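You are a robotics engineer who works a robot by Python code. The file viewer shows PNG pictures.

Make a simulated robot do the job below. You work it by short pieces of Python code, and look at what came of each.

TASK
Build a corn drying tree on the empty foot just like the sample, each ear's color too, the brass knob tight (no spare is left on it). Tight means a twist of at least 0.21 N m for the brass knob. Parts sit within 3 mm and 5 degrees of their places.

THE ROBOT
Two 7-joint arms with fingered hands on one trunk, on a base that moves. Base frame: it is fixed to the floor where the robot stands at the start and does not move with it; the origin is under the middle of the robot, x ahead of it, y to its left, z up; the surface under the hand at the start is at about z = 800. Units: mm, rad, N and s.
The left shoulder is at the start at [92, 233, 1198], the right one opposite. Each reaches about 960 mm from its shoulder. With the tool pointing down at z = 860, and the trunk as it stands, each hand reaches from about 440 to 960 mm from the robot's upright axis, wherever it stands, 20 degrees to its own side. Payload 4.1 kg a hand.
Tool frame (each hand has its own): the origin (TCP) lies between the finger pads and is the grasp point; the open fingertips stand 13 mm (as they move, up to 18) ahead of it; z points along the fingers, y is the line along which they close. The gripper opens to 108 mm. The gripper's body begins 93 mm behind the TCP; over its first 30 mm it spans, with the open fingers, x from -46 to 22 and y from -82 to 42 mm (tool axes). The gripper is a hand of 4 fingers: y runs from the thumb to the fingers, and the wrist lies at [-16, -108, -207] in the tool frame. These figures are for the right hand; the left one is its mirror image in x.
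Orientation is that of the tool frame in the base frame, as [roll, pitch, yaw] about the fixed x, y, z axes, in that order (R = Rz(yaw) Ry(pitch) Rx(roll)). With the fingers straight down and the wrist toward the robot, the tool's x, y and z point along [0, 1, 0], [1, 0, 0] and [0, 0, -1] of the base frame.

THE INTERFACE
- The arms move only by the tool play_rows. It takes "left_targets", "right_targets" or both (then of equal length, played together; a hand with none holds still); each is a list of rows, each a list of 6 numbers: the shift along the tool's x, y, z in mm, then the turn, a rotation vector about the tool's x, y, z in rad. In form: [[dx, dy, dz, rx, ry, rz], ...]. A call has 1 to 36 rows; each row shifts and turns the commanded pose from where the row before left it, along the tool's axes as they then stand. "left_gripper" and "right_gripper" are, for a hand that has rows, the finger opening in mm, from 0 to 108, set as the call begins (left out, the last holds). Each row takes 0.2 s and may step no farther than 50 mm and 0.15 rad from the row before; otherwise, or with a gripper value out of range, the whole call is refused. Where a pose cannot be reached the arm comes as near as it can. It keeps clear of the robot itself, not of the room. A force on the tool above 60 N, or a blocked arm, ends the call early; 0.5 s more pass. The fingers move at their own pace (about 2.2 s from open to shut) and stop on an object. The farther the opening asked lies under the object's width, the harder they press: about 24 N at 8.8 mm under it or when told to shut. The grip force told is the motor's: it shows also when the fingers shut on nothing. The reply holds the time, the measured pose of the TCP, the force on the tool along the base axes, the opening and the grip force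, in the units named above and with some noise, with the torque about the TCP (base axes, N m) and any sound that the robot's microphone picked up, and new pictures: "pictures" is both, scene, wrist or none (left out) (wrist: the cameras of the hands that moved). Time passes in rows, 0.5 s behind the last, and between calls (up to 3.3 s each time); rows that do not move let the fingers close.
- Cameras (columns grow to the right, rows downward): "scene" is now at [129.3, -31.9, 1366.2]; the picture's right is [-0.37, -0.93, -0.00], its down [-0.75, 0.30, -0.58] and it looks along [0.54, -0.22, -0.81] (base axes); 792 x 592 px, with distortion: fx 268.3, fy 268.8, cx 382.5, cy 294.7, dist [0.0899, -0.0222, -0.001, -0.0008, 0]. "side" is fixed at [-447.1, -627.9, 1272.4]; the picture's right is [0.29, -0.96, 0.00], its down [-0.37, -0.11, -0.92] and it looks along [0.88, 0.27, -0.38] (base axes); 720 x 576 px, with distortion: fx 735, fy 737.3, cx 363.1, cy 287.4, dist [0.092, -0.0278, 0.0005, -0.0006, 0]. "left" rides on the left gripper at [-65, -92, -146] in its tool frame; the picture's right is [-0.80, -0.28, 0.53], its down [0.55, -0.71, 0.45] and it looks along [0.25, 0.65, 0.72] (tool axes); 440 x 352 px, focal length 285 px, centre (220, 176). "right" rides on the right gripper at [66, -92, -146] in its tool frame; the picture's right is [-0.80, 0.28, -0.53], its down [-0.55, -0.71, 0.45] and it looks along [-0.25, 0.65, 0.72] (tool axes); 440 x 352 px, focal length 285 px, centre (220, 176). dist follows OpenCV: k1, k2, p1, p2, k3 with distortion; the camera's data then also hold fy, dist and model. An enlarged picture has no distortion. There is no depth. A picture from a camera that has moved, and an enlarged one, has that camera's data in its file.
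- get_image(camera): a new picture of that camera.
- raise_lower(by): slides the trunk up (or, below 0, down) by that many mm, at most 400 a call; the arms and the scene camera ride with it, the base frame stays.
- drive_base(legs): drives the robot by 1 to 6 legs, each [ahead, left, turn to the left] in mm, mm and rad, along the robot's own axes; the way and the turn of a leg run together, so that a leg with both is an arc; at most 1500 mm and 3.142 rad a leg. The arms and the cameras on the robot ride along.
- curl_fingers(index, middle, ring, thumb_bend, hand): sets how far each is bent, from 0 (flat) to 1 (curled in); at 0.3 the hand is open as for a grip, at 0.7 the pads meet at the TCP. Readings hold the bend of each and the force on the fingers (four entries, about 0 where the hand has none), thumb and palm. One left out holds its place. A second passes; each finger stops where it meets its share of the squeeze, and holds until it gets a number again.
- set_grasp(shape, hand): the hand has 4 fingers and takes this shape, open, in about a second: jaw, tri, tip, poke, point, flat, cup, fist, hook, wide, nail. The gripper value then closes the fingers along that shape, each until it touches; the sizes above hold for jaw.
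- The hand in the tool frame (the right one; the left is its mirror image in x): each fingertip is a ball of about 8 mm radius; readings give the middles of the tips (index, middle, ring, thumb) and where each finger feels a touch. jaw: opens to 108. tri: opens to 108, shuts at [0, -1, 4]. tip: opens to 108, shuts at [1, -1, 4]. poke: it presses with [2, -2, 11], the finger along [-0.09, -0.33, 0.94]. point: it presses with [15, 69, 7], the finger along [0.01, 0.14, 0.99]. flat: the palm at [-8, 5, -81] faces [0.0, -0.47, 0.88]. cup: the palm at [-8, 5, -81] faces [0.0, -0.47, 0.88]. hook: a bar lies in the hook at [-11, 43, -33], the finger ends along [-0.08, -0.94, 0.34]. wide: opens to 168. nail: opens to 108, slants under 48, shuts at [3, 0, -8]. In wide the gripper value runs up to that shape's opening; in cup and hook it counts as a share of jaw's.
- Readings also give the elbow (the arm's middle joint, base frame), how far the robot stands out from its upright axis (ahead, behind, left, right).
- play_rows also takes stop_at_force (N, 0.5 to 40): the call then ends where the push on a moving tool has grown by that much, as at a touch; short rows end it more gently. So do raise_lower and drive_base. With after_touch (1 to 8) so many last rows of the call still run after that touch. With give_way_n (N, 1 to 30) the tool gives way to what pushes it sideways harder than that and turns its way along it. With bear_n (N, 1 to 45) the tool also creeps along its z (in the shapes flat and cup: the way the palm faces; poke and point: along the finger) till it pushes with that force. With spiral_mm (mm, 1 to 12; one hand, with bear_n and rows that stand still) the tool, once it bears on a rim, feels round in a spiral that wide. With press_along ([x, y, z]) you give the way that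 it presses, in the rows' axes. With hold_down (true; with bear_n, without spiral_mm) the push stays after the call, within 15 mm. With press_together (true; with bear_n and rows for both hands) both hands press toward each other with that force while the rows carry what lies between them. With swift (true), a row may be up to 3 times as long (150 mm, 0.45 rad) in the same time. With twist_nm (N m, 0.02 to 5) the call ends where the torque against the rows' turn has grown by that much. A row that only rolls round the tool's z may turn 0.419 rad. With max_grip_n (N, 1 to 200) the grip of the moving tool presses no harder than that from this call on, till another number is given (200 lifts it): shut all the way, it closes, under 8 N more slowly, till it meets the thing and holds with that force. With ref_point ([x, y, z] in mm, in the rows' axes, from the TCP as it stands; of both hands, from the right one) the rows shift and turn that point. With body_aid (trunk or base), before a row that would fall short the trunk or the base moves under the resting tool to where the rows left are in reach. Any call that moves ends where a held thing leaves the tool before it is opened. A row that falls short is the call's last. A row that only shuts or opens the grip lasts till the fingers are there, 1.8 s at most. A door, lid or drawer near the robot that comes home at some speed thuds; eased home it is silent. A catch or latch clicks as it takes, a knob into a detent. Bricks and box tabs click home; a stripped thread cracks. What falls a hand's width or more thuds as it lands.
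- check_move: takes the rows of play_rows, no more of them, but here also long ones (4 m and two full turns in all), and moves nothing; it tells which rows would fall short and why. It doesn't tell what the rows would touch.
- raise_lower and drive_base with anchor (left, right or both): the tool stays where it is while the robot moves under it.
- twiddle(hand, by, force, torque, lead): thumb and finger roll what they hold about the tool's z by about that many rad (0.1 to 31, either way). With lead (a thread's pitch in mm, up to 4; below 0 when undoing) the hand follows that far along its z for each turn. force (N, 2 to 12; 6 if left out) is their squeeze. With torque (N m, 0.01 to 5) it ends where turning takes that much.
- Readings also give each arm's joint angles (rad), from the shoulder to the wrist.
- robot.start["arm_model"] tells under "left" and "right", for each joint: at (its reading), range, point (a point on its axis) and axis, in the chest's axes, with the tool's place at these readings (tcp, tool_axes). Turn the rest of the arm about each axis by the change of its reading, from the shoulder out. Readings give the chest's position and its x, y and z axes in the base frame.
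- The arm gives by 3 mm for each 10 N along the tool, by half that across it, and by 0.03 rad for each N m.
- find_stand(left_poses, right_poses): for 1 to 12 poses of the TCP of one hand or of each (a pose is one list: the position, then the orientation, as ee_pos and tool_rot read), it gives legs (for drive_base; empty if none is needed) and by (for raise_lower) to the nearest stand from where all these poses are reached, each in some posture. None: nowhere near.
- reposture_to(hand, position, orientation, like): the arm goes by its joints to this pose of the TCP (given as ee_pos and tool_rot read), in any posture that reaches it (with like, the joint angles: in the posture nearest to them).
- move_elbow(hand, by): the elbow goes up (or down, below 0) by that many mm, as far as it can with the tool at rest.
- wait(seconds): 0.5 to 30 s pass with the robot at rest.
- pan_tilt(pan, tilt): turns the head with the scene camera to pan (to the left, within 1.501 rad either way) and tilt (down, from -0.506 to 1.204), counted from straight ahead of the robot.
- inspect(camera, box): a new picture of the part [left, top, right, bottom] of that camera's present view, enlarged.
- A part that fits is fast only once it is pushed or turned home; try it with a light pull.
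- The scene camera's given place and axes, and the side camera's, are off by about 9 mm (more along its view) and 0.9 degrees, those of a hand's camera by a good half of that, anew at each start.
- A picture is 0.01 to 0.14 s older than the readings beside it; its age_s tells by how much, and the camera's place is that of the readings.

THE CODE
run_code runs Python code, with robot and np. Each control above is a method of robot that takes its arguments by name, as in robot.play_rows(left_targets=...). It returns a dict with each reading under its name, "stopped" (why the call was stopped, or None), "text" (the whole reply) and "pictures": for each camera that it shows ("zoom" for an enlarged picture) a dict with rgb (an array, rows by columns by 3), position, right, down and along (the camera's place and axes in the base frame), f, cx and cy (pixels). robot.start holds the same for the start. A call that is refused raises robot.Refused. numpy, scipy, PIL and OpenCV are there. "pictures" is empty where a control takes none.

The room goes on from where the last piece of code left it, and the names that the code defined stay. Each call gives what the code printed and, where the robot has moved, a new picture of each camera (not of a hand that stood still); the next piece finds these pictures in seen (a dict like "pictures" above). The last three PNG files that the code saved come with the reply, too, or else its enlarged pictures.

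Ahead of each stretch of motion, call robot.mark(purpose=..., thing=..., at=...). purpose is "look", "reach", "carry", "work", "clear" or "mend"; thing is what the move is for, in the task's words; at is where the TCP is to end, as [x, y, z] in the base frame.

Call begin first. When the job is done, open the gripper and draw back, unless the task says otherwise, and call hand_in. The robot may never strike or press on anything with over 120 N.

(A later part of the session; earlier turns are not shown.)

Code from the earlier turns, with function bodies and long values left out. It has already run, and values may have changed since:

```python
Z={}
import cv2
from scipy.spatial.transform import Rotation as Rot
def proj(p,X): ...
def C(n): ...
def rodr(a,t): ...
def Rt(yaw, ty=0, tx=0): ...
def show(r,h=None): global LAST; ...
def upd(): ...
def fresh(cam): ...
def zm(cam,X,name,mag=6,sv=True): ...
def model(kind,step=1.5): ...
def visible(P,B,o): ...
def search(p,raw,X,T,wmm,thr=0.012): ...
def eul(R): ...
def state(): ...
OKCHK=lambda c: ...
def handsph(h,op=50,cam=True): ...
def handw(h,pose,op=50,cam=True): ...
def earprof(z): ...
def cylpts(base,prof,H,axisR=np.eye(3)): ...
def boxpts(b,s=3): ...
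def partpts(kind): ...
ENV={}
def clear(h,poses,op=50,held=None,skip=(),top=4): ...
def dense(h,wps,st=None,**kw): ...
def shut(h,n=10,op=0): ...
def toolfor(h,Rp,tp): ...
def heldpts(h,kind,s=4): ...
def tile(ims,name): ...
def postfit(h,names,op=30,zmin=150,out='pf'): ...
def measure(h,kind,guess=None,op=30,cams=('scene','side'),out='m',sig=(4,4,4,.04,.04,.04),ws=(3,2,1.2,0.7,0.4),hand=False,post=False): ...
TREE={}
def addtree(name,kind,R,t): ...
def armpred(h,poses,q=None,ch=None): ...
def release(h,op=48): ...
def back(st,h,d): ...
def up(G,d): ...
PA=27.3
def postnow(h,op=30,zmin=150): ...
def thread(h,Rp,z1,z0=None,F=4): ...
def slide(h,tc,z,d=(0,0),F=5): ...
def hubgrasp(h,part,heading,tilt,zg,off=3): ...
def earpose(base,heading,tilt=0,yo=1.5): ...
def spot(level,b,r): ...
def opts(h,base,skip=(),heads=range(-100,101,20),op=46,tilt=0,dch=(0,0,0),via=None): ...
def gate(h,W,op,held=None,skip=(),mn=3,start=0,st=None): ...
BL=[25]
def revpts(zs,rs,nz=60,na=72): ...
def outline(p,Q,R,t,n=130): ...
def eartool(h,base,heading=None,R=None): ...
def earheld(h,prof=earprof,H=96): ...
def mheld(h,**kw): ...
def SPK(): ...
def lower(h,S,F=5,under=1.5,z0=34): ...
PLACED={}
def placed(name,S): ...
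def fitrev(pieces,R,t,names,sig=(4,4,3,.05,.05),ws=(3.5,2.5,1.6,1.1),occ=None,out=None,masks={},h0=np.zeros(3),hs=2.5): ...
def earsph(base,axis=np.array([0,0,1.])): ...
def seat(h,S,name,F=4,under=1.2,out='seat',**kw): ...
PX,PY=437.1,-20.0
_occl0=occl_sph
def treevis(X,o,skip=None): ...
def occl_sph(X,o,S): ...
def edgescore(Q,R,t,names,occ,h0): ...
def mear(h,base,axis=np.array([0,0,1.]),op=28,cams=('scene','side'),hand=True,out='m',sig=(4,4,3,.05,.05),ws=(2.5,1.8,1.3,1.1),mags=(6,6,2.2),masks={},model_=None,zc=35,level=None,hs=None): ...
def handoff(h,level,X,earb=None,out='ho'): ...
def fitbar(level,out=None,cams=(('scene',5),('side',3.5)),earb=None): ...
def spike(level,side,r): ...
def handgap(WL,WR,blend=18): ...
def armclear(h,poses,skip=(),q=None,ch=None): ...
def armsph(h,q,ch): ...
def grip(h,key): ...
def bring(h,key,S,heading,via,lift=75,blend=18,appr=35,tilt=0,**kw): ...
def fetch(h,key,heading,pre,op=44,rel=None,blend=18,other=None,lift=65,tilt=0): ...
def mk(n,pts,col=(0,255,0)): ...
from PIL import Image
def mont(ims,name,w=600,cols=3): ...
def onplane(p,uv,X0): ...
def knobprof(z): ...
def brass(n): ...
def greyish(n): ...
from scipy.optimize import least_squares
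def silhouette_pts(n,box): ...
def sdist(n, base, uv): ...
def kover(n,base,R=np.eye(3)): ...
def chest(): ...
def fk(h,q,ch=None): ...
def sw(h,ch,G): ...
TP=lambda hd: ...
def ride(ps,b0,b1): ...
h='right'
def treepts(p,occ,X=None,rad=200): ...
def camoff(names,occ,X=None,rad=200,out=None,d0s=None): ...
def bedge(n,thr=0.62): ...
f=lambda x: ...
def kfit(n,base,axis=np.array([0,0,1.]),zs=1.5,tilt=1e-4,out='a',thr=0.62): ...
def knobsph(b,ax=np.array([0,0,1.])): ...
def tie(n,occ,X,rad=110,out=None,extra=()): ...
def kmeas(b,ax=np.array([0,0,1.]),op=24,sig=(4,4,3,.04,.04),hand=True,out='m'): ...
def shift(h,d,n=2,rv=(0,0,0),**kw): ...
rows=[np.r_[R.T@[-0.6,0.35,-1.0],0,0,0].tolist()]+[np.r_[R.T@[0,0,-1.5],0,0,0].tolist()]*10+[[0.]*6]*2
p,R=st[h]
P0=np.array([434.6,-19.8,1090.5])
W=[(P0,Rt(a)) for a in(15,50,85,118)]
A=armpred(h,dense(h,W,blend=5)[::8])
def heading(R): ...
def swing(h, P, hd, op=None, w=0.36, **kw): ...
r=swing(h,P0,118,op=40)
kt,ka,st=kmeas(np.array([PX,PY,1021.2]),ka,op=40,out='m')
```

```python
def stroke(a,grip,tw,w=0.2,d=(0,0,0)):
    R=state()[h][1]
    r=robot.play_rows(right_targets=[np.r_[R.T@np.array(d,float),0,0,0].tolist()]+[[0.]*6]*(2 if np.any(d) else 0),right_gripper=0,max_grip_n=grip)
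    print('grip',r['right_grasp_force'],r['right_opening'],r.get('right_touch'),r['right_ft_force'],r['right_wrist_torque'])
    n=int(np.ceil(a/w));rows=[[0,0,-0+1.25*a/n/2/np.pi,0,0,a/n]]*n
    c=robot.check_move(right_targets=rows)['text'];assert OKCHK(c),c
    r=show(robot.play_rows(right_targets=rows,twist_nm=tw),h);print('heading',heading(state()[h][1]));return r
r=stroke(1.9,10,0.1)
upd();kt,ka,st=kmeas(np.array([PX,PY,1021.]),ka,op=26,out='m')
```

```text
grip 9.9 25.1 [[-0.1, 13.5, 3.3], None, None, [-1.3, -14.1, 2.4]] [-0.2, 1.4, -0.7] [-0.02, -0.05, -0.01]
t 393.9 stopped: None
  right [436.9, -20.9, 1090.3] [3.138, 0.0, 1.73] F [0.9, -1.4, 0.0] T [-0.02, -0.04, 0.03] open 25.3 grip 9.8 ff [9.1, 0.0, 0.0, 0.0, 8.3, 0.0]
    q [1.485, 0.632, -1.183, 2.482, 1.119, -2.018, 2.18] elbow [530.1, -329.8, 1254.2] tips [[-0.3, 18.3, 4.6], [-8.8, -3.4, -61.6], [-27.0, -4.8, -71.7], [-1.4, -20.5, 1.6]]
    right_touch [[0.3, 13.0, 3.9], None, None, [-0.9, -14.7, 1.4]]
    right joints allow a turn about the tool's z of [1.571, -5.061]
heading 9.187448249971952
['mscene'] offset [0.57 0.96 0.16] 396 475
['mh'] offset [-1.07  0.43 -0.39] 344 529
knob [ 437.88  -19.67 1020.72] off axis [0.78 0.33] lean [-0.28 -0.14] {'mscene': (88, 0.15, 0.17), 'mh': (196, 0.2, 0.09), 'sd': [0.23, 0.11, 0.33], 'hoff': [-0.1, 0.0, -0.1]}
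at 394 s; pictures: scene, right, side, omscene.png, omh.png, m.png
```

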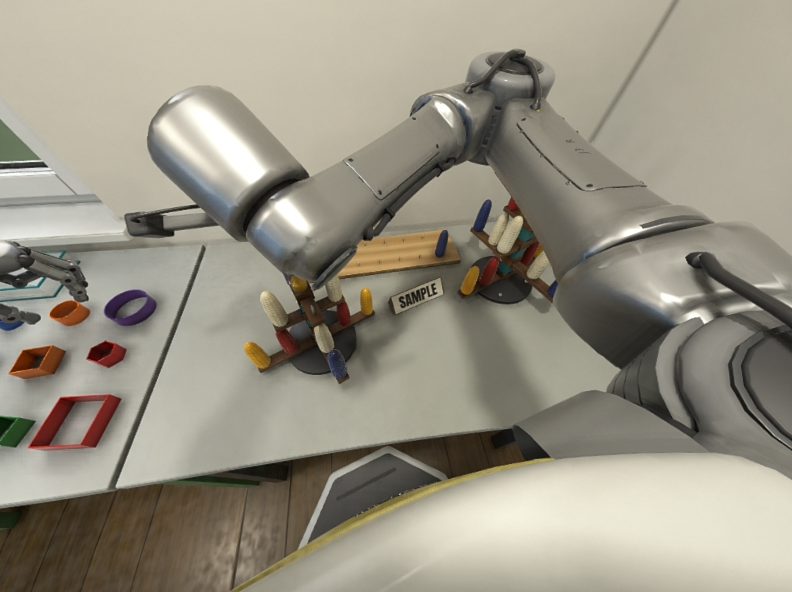

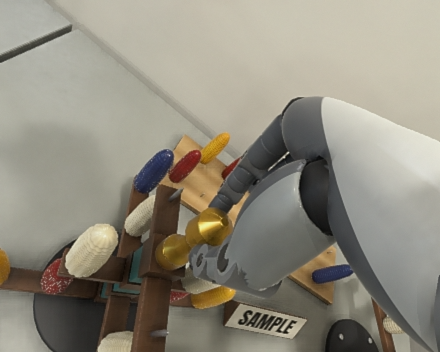

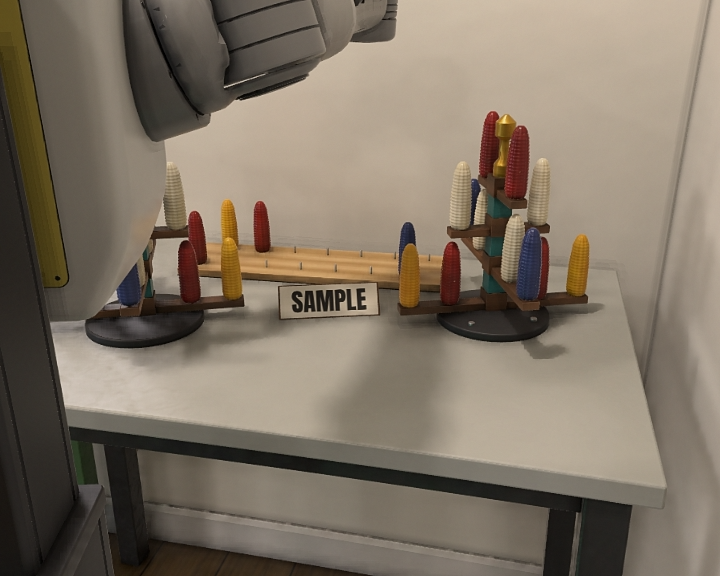

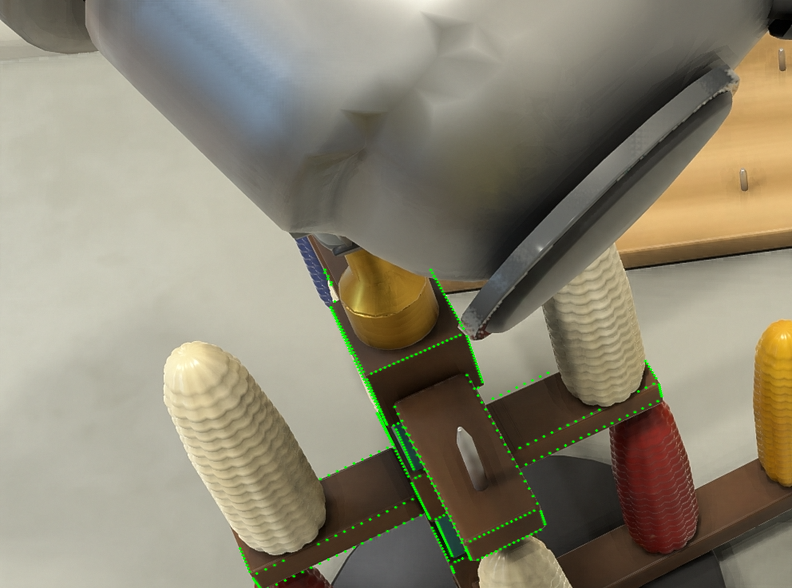

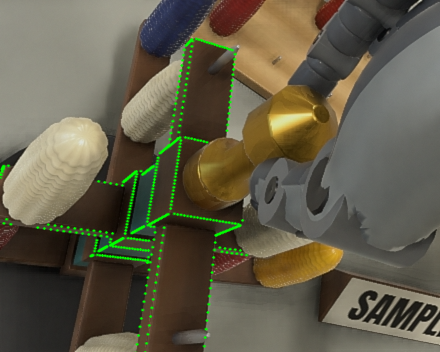

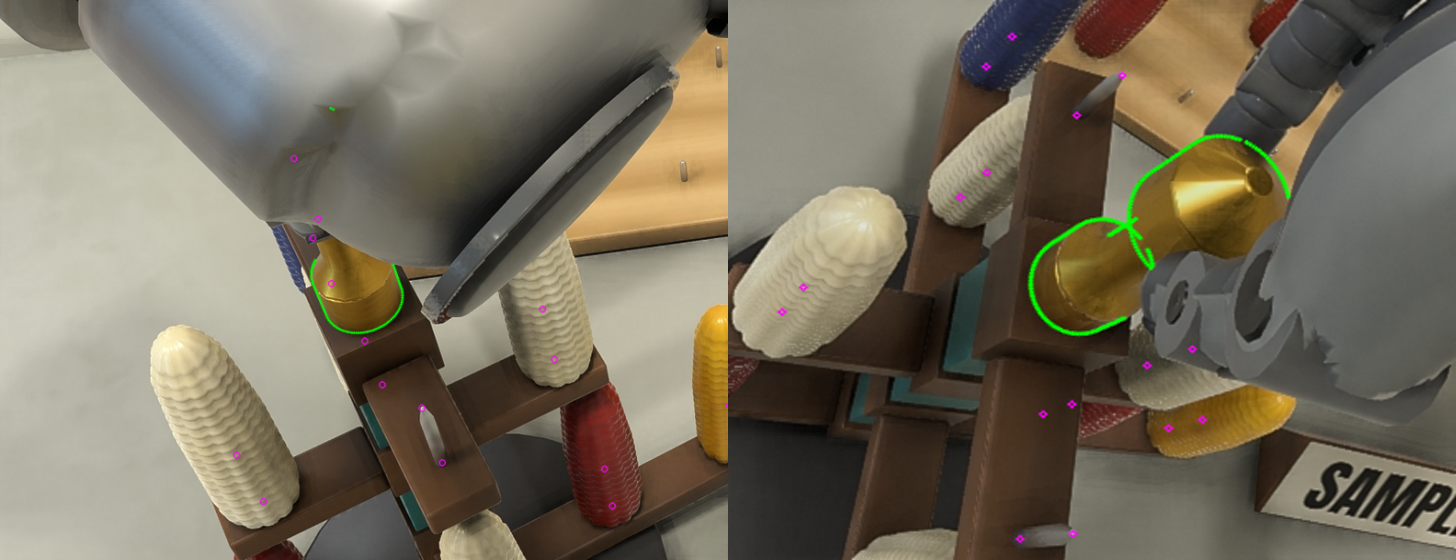

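```python
def regrip(hd=120,z=1090.2):
    P=np.array([435.3,-20.0,z])
    BL[0]=5;h0=heading(state()[h][1]);dd=dense(h,[(P,Rt(a)) for a in np.linspace(h0,hd,5)[1:]],blend=5);a=armclear(h,dd[::3]);print(a);assert a[0][0][1][0]>25
    release(h,37);r=swing(h,P,hd);assert not r['stopped'];return r
r=regrip(122)
r=stroke(1.8,10,0.1)
upd();kt,ka,st=kmeas(np.array([PX,PY,1020.5]),ka,op=26,out='m')
```

```text
([('sample', (50, 16)), ('Tknob', (134, 23)), ('Er58', (178, 22))], 'margin', np.float64(0.0), 'err', np.float64(0.0), 'end q', array([ 1.11,  0.71, -0.67,  2.2 ,  1.72, -1.44, -0.18]), 'elbow', array([ 517., -412., 1145.]))
t 397.5 stopped: None
  right [436.1, -21.1, 1091.4] [3.141, 0.0, -2.584] F [0.2, 0.2, -0.2] T [0.0, 0.02, -0.03] open 38.6 grip 0.1 ff [0.0, 0.1, 0.0, 0.0, 0.0, 0.0]
    q [1.148, 0.759, -0.716, 2.211, 1.738, -1.377, -0.183] elbow [517.2, -423.2, 1167.5] tips [[-1.0, 26.0, 4.5], [-9.2, -4.0, -50.7], [-26.5, -8.2, -60.7], [-1.5, -26.4, 2.8]]
    right joints allow a turn about the tool's z of [2.793, -3.142]
grip 10.3 23.6 [[0.9, 14.7, 3.9], None, None, [-1.1, -14.6, 3.1]] [-1.2, 1.5, 0.3] [0.05, 0.01, -0.03]
t 401.3 stopped: None
  right [436.0, -19.8, 1090.0] [-3.141, 0.003, 1.894] F [1.3, 3.9, 0.1] T [0.02, -0.03, 0.04] open 23.0 grip 9.3 ff [10.4, 0.1, 0.0, 0.0, 9.4, 0.0]
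    q [1.379, 0.632, -1.093, 2.503, 1.028, -2.014, 1.953] elbow [527.1, -345.0, 1215.6] tips [[0.7, 19.3, 3.9], [-8.9, -3.0, -62.9], [-26.8, -3.9, -70.5], [-0.4, -19.5, 2.0]]
    right_touch [[1.9, 13.5, 4.4], None, None, [-0.6, -13.7, 2.9]]
    right joints allow a turn about the tool's z of [1.745, -4.887]
heading 18.5384520294854
['mscene'] offset [ 0.69  0.88 -0.1 ] 406 486
['mh'] offset [-1.43  0.23 -0.01] 374 546
knob [ 438.15  -19.69 1020.  ] off axis [1.05 0.31] lean [-0.13  0.  ] {'mscene': (116, 0.16, 0.14), 'mh': (199, 0.22, 0.06), 'sd': [0.25, 0.12, 0.34], 'hoff': [-0.0, 0.0, -0.0]}
at 401 s; pictures: scene, right, side, omscene.png, omh.png, m.png
```

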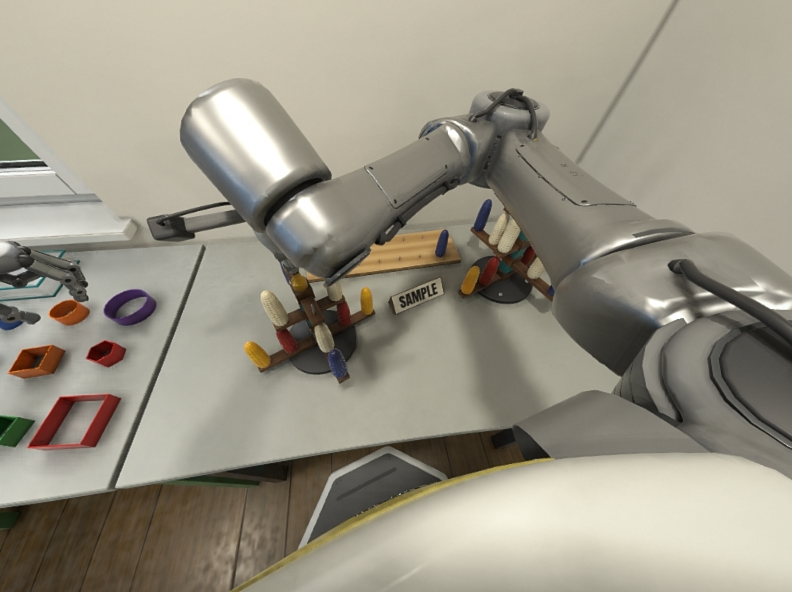

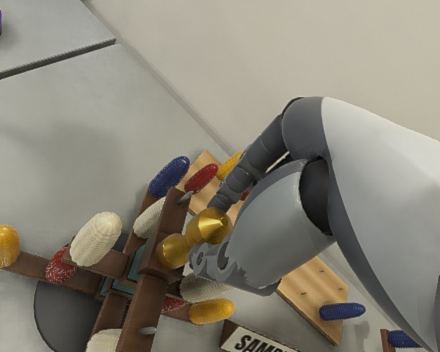

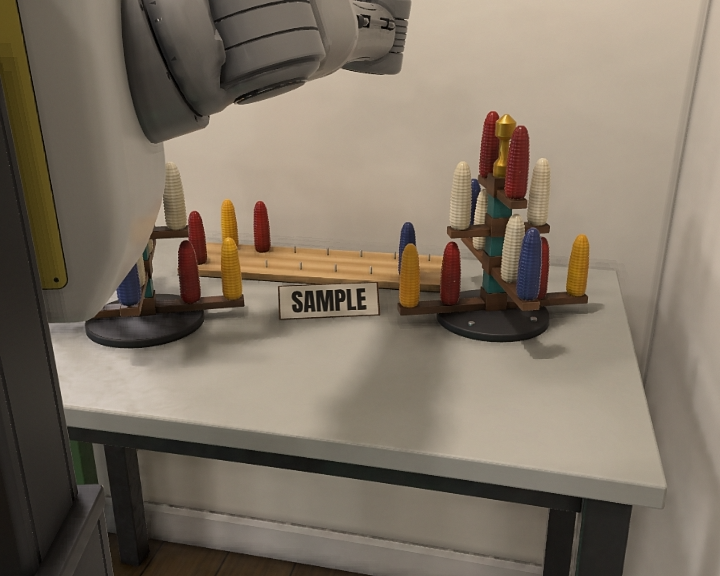

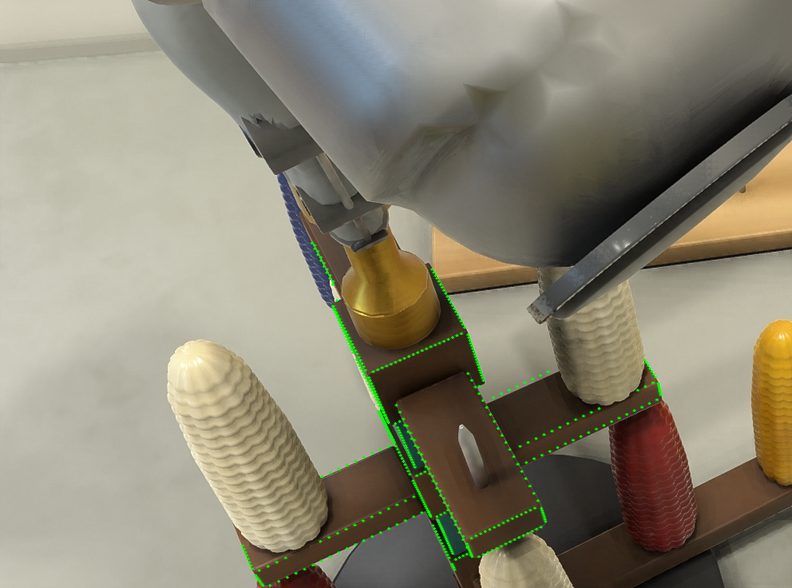

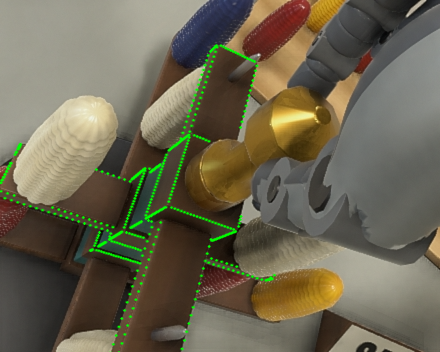

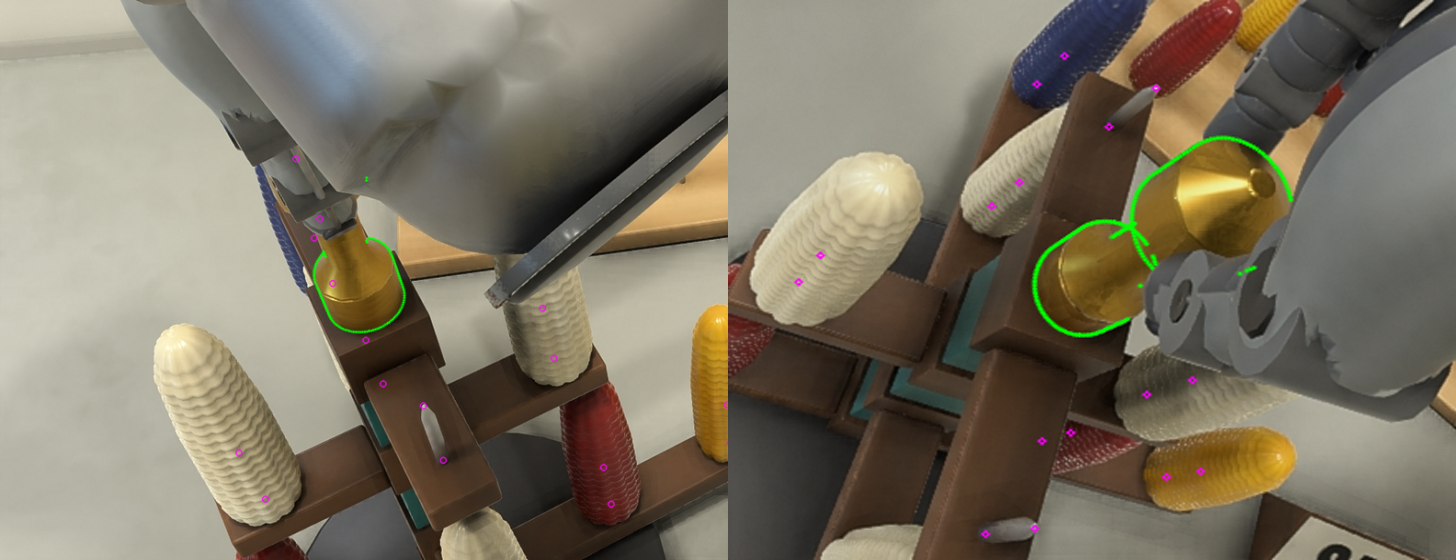

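```python
def regrip(hd=120,z=1089.5):
    P=np.array([435.0,-19.3,z])
    BL[0]=5;h0=heading(state()[h][1]);dd=dense(h,[(P,Rt(a)) for a in np.linspace(h0,hd,5)[1:]],blend=5);a=armclear(h,dd[::3]);print(a);assert a[0][0][1][0]>25
    release(h,37);r=swing(h,P,hd);assert not r['stopped'];return r
r=regrip(125)
r=stroke(1.7,10,0.1,w=0.15)
upd();kt,ka,st=kmeas(np.array([PX,PY,1020.]),ka,op=26,out=None)
```

```text
([('sample', (50, 16)), ('Tknob', (133, 22)), ('Er58', (177, 18))], 'margin', np.float64(0.0), 'err', np.float64(0.0), 'end q', array([ 1.11,  0.71, -0.66,  2.2 ,  1.72, -1.44, -0.18]), 'elbow', array([ 516., -410., 1142.]))
t 404.7 stopped: None
  right [435.5, -20.4, 1089.0] [-3.141, 0.002, -2.532] F [0.3, -0.2, -0.2] T [0.04, -0.01, -0.01] open 37.6 grip 0.0 ff [0.1, 0.1, 0.0, 0.1, 0.1, 0.0]
    q [1.136, 0.731, -0.691, 2.189, 1.756, -1.417, -0.241] elbow [514.4, -417.7, 1158.6] tips [[-0.2, 25.9, 4.1], [-10.3, -3.9, -50.8], [-26.6, -8.3, -60.4], [-2.8, -26.9, 2.8]]
    right joints allow a turn about the tool's z of [2.793, -2.967]
grip 10.1 23.5 [[0.9, 12.7, 4.5], None, None, [-0.3, -14.5, 2.9]] [0.1, 0.1, 0.9] [0.02, 0.0, -0.01]
t 409.2 stopped: None
  right [435.4, -20.2, 1090.5] [3.135, -0.002, 2.051] F [1.1, 1.2, -0.7] T [0.03, -0.02, 0.04] open 22.8 grip 9.6 ff [9.5, 0.1, 0.1, 0.1, 8.0, 0.0]
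    q [1.333, 0.663, -1.072, 2.52, 0.969, -1.925, 1.773] elbow [529.5, -358.4, 1201.3] tips [[-0.5, 17.8, 3.6], [-8.7, -3.2, -63.5], [-26.8, -3.7, -70.6], [-0.6, -19.7, 3.4]]
    right_touch [[-0.2, 12.8, 3.1], None, None, [-0.7, -14.0, 2.9]]
    right joints allow a turn about the tool's z of [1.047, -4.712]
heading 27.66286065356187
['mscene'] offset [0.69 0.92 0.14] 411 493
['mh'] offset [-1.51  0.8   0.17] 336 502
knob [ 438.28  -19.53 1019.57] off axis [1.18 0.47] lean [-0.28 -0.19] {'mscene': (149, 0.15, 0.11), 'mh': (193, 0.17, 0.07), 'sd': [0.28, 0.13, 0.39], 'hoff': [-0.1, 0.1, -0.1]}
at 409 s; pictures: scene, right, side, omscene.png, omh.png
```

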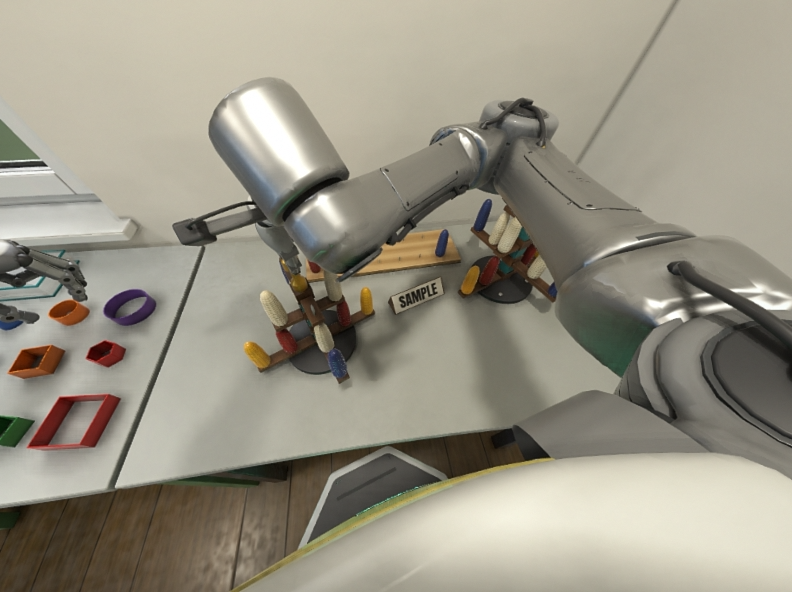

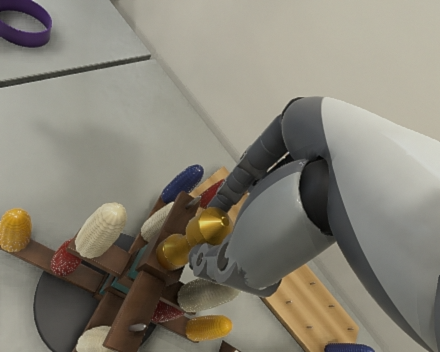

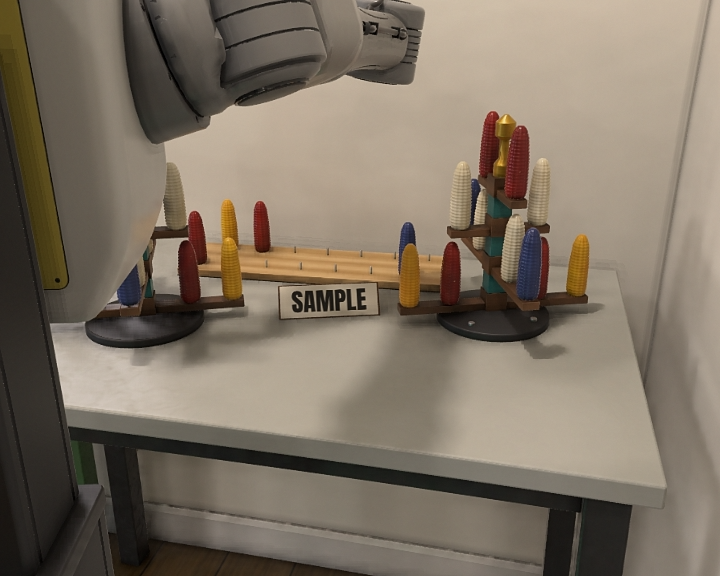

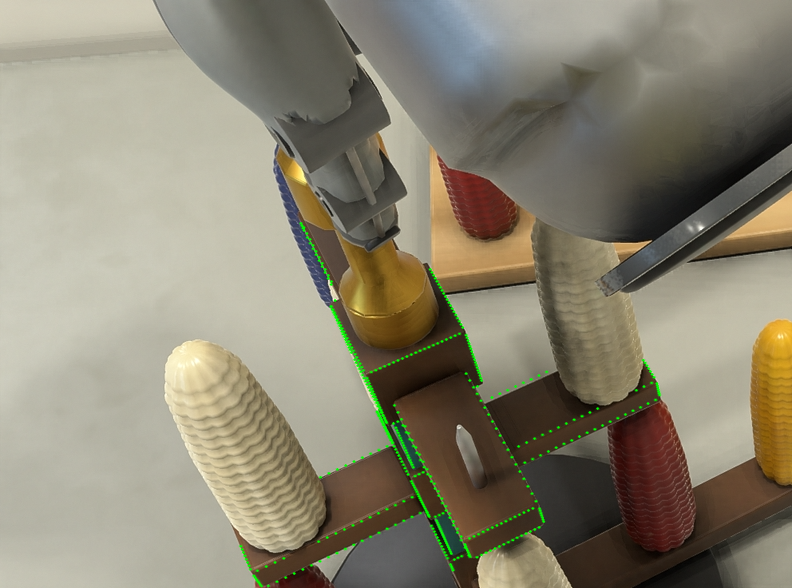

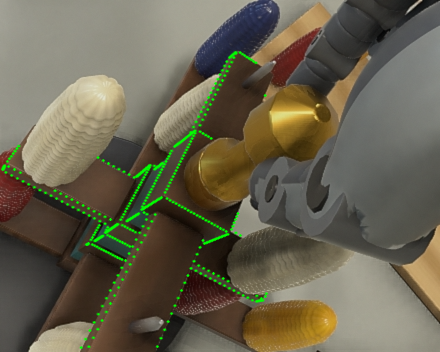

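```python
r=regrip(125,1089.3)
r=stroke(1.7,10,0.1,w=0.15)
upd();kt,ka,st=kmeas(np.array([PX,PY,1020.]),ka,op=26,out=None)
```

```text
([('sample', (49, 13)), ('Tknob', (133, 17)), ('Er58', (177, 18))], 'margin', np.float64(0.0), 'err', np.float64(0.0), 'end q', array([ 1.11,  0.71, -0.66,  2.2 ,  1.72, -1.45, -0.18]), 'elbow', array([ 516., -409., 1141.]))
t 413.4 stopped: None
  right [434.8, -19.6, 1088.2] [3.141, -0.005, -2.53] F [0.1, -0.5, -0.7] T [-0.03, 0.01, -0.03] open 35.8 grip 0.0 ff [0.1, 0.0, 0.1, 0.0, 0.0, 0.0]
    q [1.162, 0.759, -0.738, 2.183, 1.777, -1.37, -0.255] elbow [516.7, -421.2, 1167.8] tips [[0.2, 26.5, 4.9], [-8.3, -3.7, -50.2], [-26.7, -6.9, -60.6], [-2.0, -26.7, 2.8]]
    right joints allow a turn about the tool's z of [2.793, -2.967]
grip 9.9 23.7 [[-0.4, 12.9, 3.7], None, None, [0.4, -14.3, 3.1]] [0.0, 2.0, -0.2] [0.03, 0.02, -0.01]
t 417.6 stopped: None
  right [435.8, -18.9, 1087.2] [-3.137, 0.004, 2.048] F [2.2, 1.5, 0.9] T [0.02, -0.03, 0.01] open 22.1 grip 9.9 ff [10.8, 0.1, 0.1, 0.1, 8.3, 0.0]
    q [1.354, 0.675, -1.093, 2.515, 0.984, -1.902, 1.787] elbow [527.8, -359.5, 1210.5] tips [[1.7, 17.6, 5.1], [-9.1, -1.4, -63.7], [-27.0, -5.0, -71.1], [-1.7, -21.0, 2.3]]
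    right_touch [[0.4, 12.9, 5.0], None, None, [-0.6, -14.2, 3.0]]
    right joints allow a turn about the tool's z of [1.047, -4.712]
heading 27.385490089285017
['mscene'] offset [0.69 0.5  0.06] 418 494
['mh'] offset [-0.41  1.61 -0.28] 339 504
knob [ 438.26  -19.64 1019.25] off axis [1.16 0.36] lean [-0.03 -0.07] {'mscene': (144, 0.15, 0.12), 'mh': (188, 0.17, 0.08), 'sd': [0.28, 0.13, 0.39], 'hoff': [-0.1, 0.0, -0.0]}
at 418 s; pictures: scene, side, omscene.png, omh.png
```

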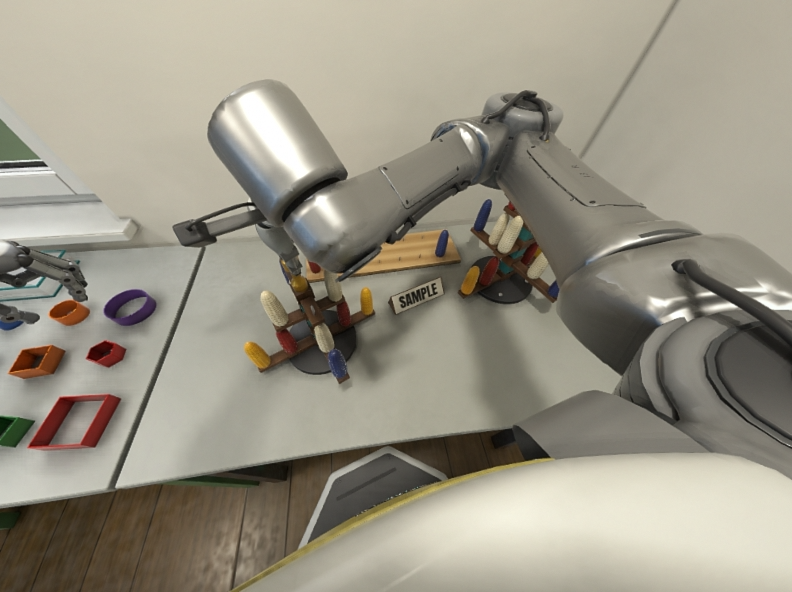

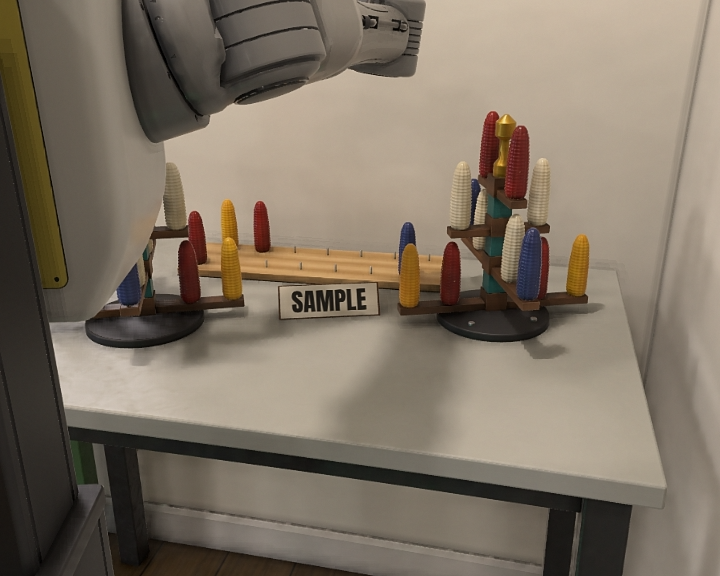

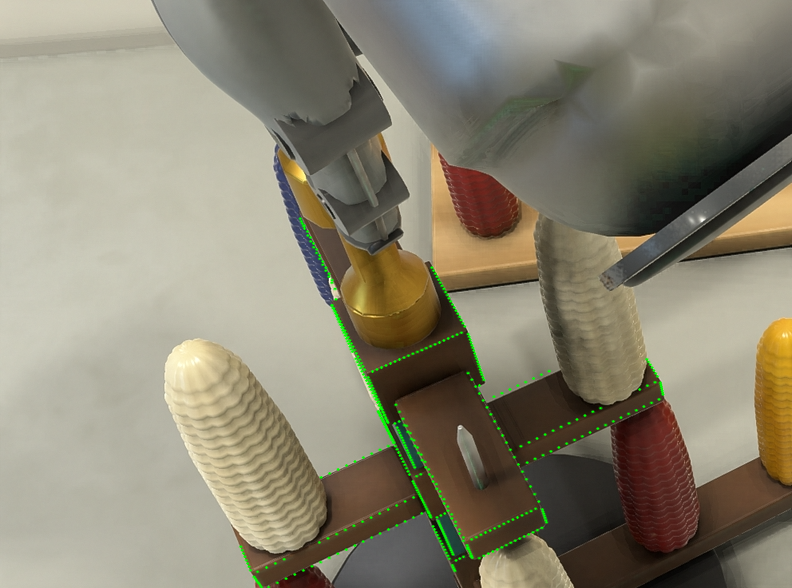

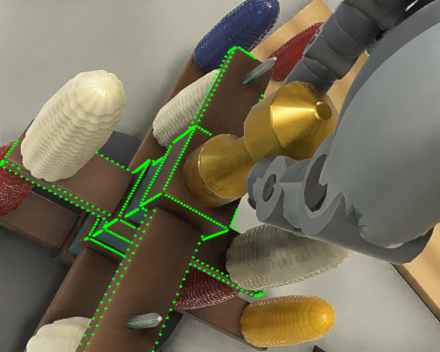

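```python
for k in range(2):
    r=regrip(125,1089.2)
    if k==1 or True:
        upd();kt,ka,st=kmeas(np.array([PX,PY,1020.]),ka,op=37,out=None)
    r=stroke(1.7,10,0.1,w=0.15)
    if r['stopped'] or abs(r['right_wrist_torque'][2])>0.07:break
```

```text
([('sample', (56, 14)), ('Tknob', (132, 0)), ('Er58', (177, 19))], 'margin', np.float64(0.0), 'err', np.float64(0.0), 'end q', array([ 1.19,  0.79, -0.78,  2.2 ,  1.77, -1.31, -0.2 ]), 'elbow', array([ 522., -426., 1181.]))
t 421.6 stopped: None
  right [435.1, -19.4, 1089.2] [3.14, 0.008, -2.532] F [0.4, 2.0, 0.7] T [-0.01, 0.0, -0.01] open 36.8 grip 0.0 ff [0.1, 0.0, 0.0, 0.0, 0.0, 0.0]
    q [1.136, 0.733, -0.7, 2.194, 1.751, -1.405, -0.243] elbow [516.3, -416.1, 1158.3] tips [[-0.2, 27.0, 4.9], [-8.8, -4.4, -51.2], [-28.2, -7.0, -59.9], [-1.4, -27.3, 3.1]]
    right joints allow a turn about the tool's z of [2.793, -2.967]
['mscene'] offset [0.44 0.66 0.14] 410 493
['mh'] offset [-3.8  -0.1   0.62] 348 501
knob [ 437.37  -19.83 1020.27] off axis [0.27 0.17] lean [-0.25 -0.19] {'mscene': (291, 0.11, -0.01), 'mh': (183, 0.18, -0.04), 'sd': [0.17, 0.1, 0.2], 'hoff': [-0.1, -0.0, -0.1]}
grip 10.3 22.6 [[0.1, 12.4, 4.5], None, None, [-1.0, -15.5, 3.3]] [0.3, 1.1, -0.2] [0.01, 0.02, 0.03]
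t 426.0 stopped: None
  right [435.9, -18.9, 1088.6] [3.138, -0.003, 2.046] F [2.8, 2.1, -0.6] T [0.0, 0.01, 0.1] open 21.9 grip 10.3 ff [11.1, 0.0, 0.0, 0.0, 7.7, 0.0]
    q [1.302, 0.639, -1.052, 2.515, 0.946, -1.957, 1.761] elbow [526.5, -356.3, 1193.3] tips [[-0.9, 18.3, 4.5], [-9.6, -2.0, -63.9], [-26.4, -5.5, -71.2], [-1.2, -21.1, 2.8]]
    right_touch [[0.0, 13.0, 2.8], None, None, [-0.4, -14.6, 2.9]]
    right joints allow a turn about the tool's z of [1.047, -4.712]
heading 27.172974076253272
at 426 s; pictures: scene, side, omscene.png, omh.png
```

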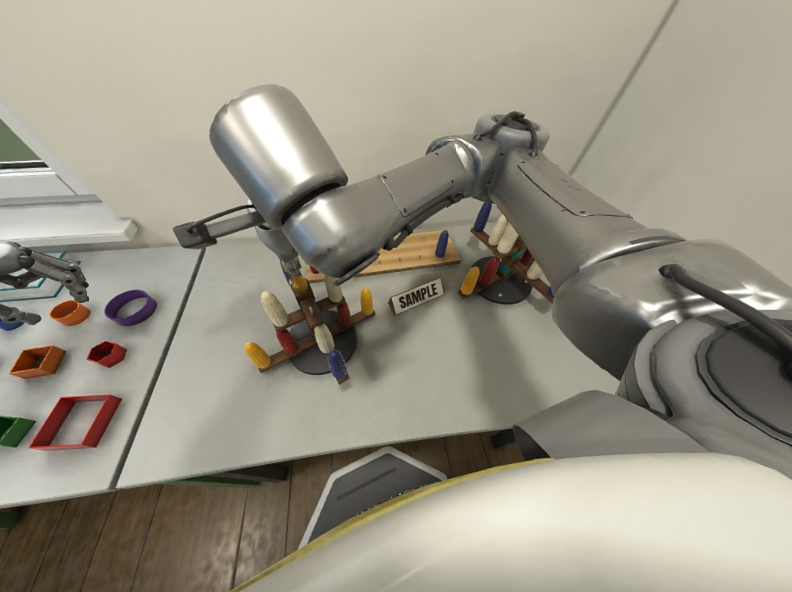

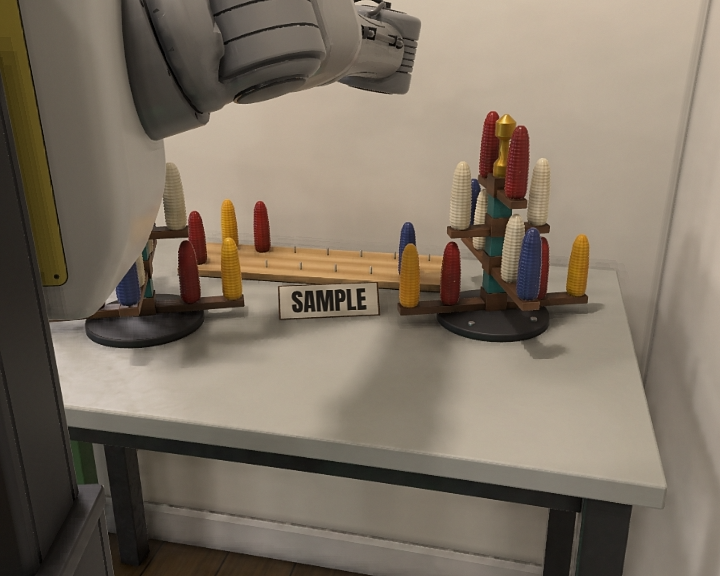

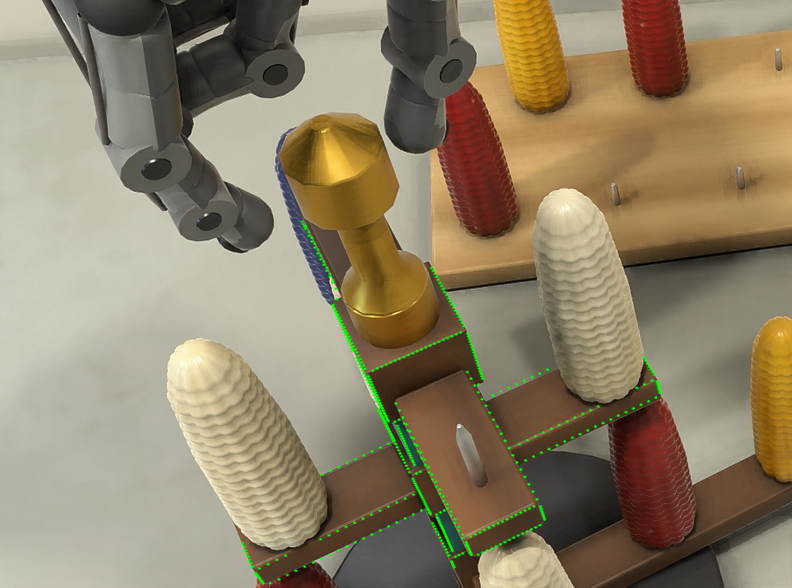

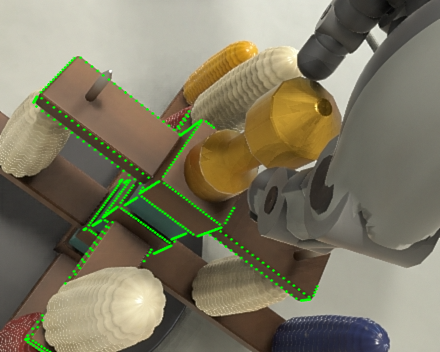

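```python
def treeyaw(out=None):
    fresh('scene');zm('scene',np.array([PX,PY,900.]),'ts',3.5,False);st=state()
    occ=np.concatenate([earsph(b) for b in PLACED.values()]+[handw(a,st[a],30,False) for a in st])
    P,T=treepts(C('ts'),occ);c=np.array([PX,PY,0]);p=C('ts');best=None
    for a0 in np.radians([0,-2,-4,-7,-10,-14,-18]):
        x=np.array([0.4,0.8,0,a0]);tr=lambda Q,x:(Q-c)@rodr(np.array([0,0,1.]),x[3]).T+c+x[:3]
        for w in(2.5,1.4,0.8):
            m,nn,ok,pm=search(p,Z['ts'],tr(P,x),T@rodr(np.array([0,0,1.]),x[3]).T,w);Q=P[ok]
            rs=lambda x:((proj(p,tr(Q,x))-m[ok])*nn[ok]).sum(1)/pm
            def f(x):
                r=rs(x)/max(.3,w/3);return np.r_[np.sign(r)*np.sqrt(np.log1p(r*r))*0.4,x[:3]/[3,3,.3]]
            x=least_squares(f,x).x
        sc=(np.abs(rs(x))<0.5).sum()
        if best is None or sc>best[0]:best=(sc,x)
    x=best[1];print('tree shift',x[:3],'yaw',round(np.degrees(x[3]),2),best[0],len(P))
    if out:
        im=Z['ts']['rgb'].copy()
        for u,v in proj(p,tr(P,x)):cv2.circle(im,(int(u*16),int(v*16)),12,(0,255,0),-1,cv2.LINE_AA,4)
        Image.fromarray(im).save(out+'.png')
    return x
def tq(n=4):
    T=[robot.play_rows(right_targets=[[0.]*6])['right_wrist_torque'] for _ in range(0)];return T
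r=regrip(118,1089.0);x0=treeyaw()
r=stroke(0.36,22,0.3,w=0.06)
x1=treeyaw('a')
```

```text
([('sample', (51, 13)), ('Tknob', (133, 0)), ('Er58', (177, 20))], 'margin', np.float64(0.0), 'err', np.float64(0.0), 'end q', array([ 1.12,  0.75, -0.7 ,  2.23,  1.68, -1.38, -0.11]), 'elbow', array([ 517., -420., 1154.]))
t 429.4 stopped: None
  right [434.6, -18.7, 1089.8] [-3.139, -0.001, -2.652] F [0.7, 0.8, -0.3] T [0.0, 0.01, -0.03] open 37.0 grip 0.2 ff [0.0, 0.0, 0.0, 0.0, 0.0, 0.0]
    q [1.176, 0.792, -0.761, 2.234, 1.707, -1.319, -0.11] elbow [519.1, -428.1, 1177.0] tips [[0.3, 28.0, 5.7], [-9.8, -5.0, -50.4], [-26.0, -7.4, -60.0], [-2.3, -26.8, 2.9]]
    right joints allow a turn about the tool's z of [3.491, -3.142]
tree shift [ 0.44  0.76 -0.03] yaw -2.66 548 934
grip 22.1 20.6 [[0.2, 12.4, 3.3], None, None, [-1.5, -15.4, 3.4]] [0.2, 1.1, -0.9] [-0.03, -0.01, 0.06]
t 432.6 stopped: None
  right [434.2, -19.4, 1089.4] [-3.139, -0.003, -3.011] F [1.3, 0.9, 0.1] T [-0.04, 0.02, 0.2] open 20.4 grip 22.1 ff [22.0, 0.0, 0.1, 0.0, 20.4, 0.0]
    q [1.162, 0.826, -0.806, 2.358, 1.438, -1.295, 0.332] elbow [518.2, -446.3, 1174.4] tips [[0.0, 18.4, 4.8], [-9.2, -2.4, -62.5], [-25.7, -5.2, -70.9], [-0.5, -20.0, 4.1]]
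    right_touch [[0.6, 12.8, 4.1], None, None, [-1.2, -14.9, 3.3]]
    right joints allow a turn about the tool's z of [2.269, -3.491]
heading 97.60658814489281
tree shift [ 0.43  1.09 -0.18] yaw -2.05 497 934
at 433 s; pictures: scene, right, side, a.png
```

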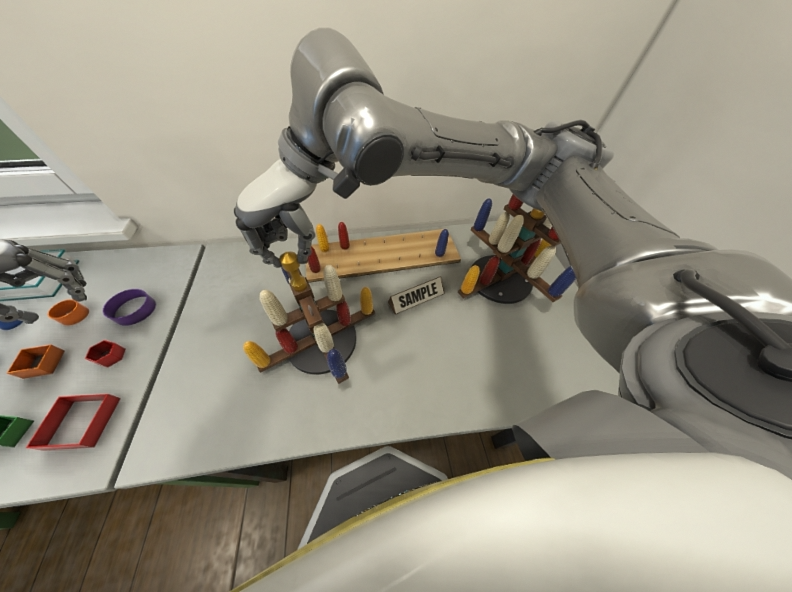

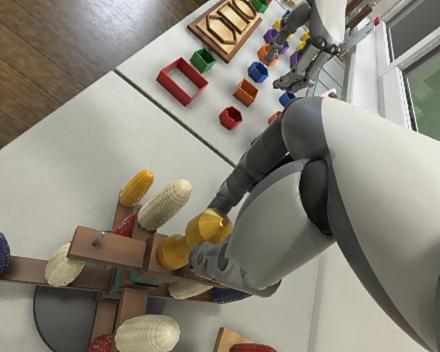

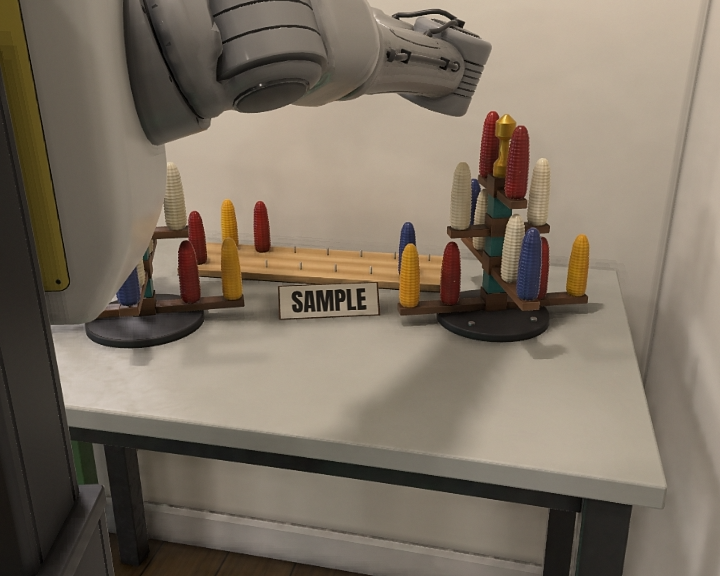

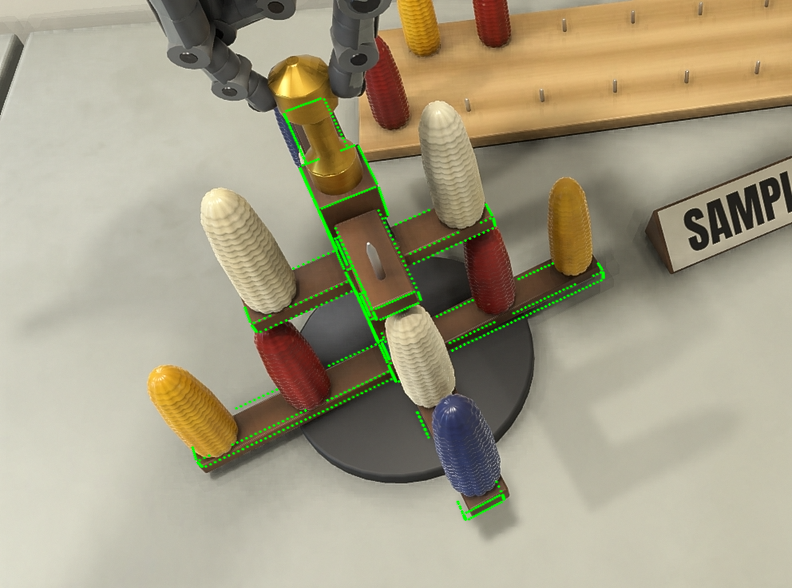

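```python
def yaws(cams=('scene','right'),names=None,out='y',kn=True):
    st=state();occ=np.concatenate([earsph(b) for b in PLACED.values()]+[handw(a,st[a],30,False)+[0,0,0,1.5] for a in st]+([knobsph(np.array([PX,PY,1020.]))] if kn else[]))
    N=[]
    for c in cams:
        fresh(c)
        if c=='scene':zm(c,np.array([PX,PY,990.]),'ys1',6,False);zm(c,np.array([PX,PY,880.]),'ys2',3.5,False);N+=['ys1','ys2']
        elif c=='side':zm(c,np.array([PX,PY,930.]),'ysd',2.5,False);N+=['ysd']
        else:zm(c,np.array([PX,PY,985.]),'y'+c,1.5,False);N+=['y'+c]
    keys=list(TREE);c0=np.array([PX,PY,0]);OBS=[]
    for n in N:
        o=C(n)['position']
        for k,nm in enumerate(keys):
            kind,R,t=TREE[nm];P,T,B=model(kind);Xw=P@R.T+t;v=visible(P,B,(o-t)@R)&_occl0(Xw,o,occ)&treevis(Xw,o,nm)&(np.linalg.norm(P[:,:2],axis=1)>12)
            if v.sum()>3:OBS.append((n,k,P[v],T[v]))
    cs=sorted({Z[n]['cam'] for n in N});K=len(keys)
    def pose(x,k):
        kind,R,t=TREE[keys[k]];y=x[6*k:6*k+6];return Rot.from_rotvec(y[3:]).as_matrix()@R,t+y[:3]
    off=lambda x,n:x[6*K+3*cs.index(Z[n]['cam']):][:3]
    sig=np.r_[np.tile([.4,.4,.25,.008,.008,.06],K),np.full(3*len(cs),2.5)];x=np.zeros(len(sig))
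    for i,c in enumerate(cs):
        n=[n for n in N if Z[n]['cam']==c][0];x[6*K+3*i:6*K+3*i+3]=camoff([n],occ,np.array([PX,PY,950.]),140)
    for w in(3.5,2.5,1.6,1.0,0.6):
        M=[]
        for n,k,P,T in OBS:
            R,t=pose(x,k);m,nn,ok,pm=search(C(n),Z[n],P@R.T+t+off(x,n),T@R.T,w)
            if ok.sum():M.append((n,C(n),k,P[ok],m[ok],nn[ok],pm))
        def rs(x):
            PS=[pose(x,k) for k in range(K)]
            return [((proj(p,P@PS[k][0].T+PS[k][1]+off(x,n))-m)*nn).sum(1)/pm for n,p,k,P,m,nn,pm in M]
        def f(x):
            r=np.concatenate(rs(x))/max(.3,w/3);return np.r_[np.sign(r)*np.sqrt(np.log1p(r*r))*0.5,x/sig]
        x=least_squares(f,x,x_scale=sig).x
    res={}
    for k,nm in enumerate(keys):
        R,t=pose(x,k);e=np.concatenate([r for r,m in zip(rs(x),M) if m[2]==k] or [np.zeros(0)]);res[nm]=(R,t);a=eul(R)
        print(nm,t.round(1),a.round(1),'yaw vs post',round((a[2]-PA+45)%90-45,1),len(e),round(float(np.median(np.abs(e))),2) if len(e) else None)
    print('cam offs',cs,x[6*K:].round(1))
    if out:
        ims=[]
        for n in N:
            im=Z[n]['rgb'].copy()
            for nn_,p,k,P,m,nn,pm in M:
                if nn_==n:
                    R,t=pose(x,k)
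                    for u,v in proj(p,P@R.T+t+off(x,n)):cv2.circle(im,(int(u*16),int(v*16)),10,(0,255,0),-1,cv2.LINE_AA,4)
            ims.append(im)
        mont(ims,out+'.png',w=760,cols=2)
    return res
YR=yaws()
```

```text
['yright'] offset [-2.91  0.41 -2.8 ] 262 692
['ys1'] offset [0.58 0.86 0.21] 382 679
bar1 [437.8 -20.6 819. ] [ -0.4  -0.6 118. ] yaw vs post 0.7 545 0.31
sp1 [437.6 -19.8 846.8] [ 0.1  0.1 33.7] yaw vs post 6.4 40 0.41
bar2 [437.6 -19.9 877. ] [-0.4  0.4 26.7] yaw vs post -0.6 351 0.18
sp2 [437.2 -19.6 904.7] [-0.2  0.1 25.5] yaw vs post -1.8 40 0.07
bar3 [437.1 -19.9 935.3] [ -0.3   0.7 116. ] yaw vs post -1.3 486 0.18
sp3 [436.7 -20.3 962.7] [ 0.2 -0.1 27.8] yaw vs post 0.5 56 0.07
bar4 [436.9 -19.3 992.8] [ 0.7  0.2 24.1] yaw vs post -3.2 753 0.18
cam offs ['right', 'scene'] [-2.9  0.5  0.3  0.7  0.7 -0.2]
at 433 s; pictures: y.png
```

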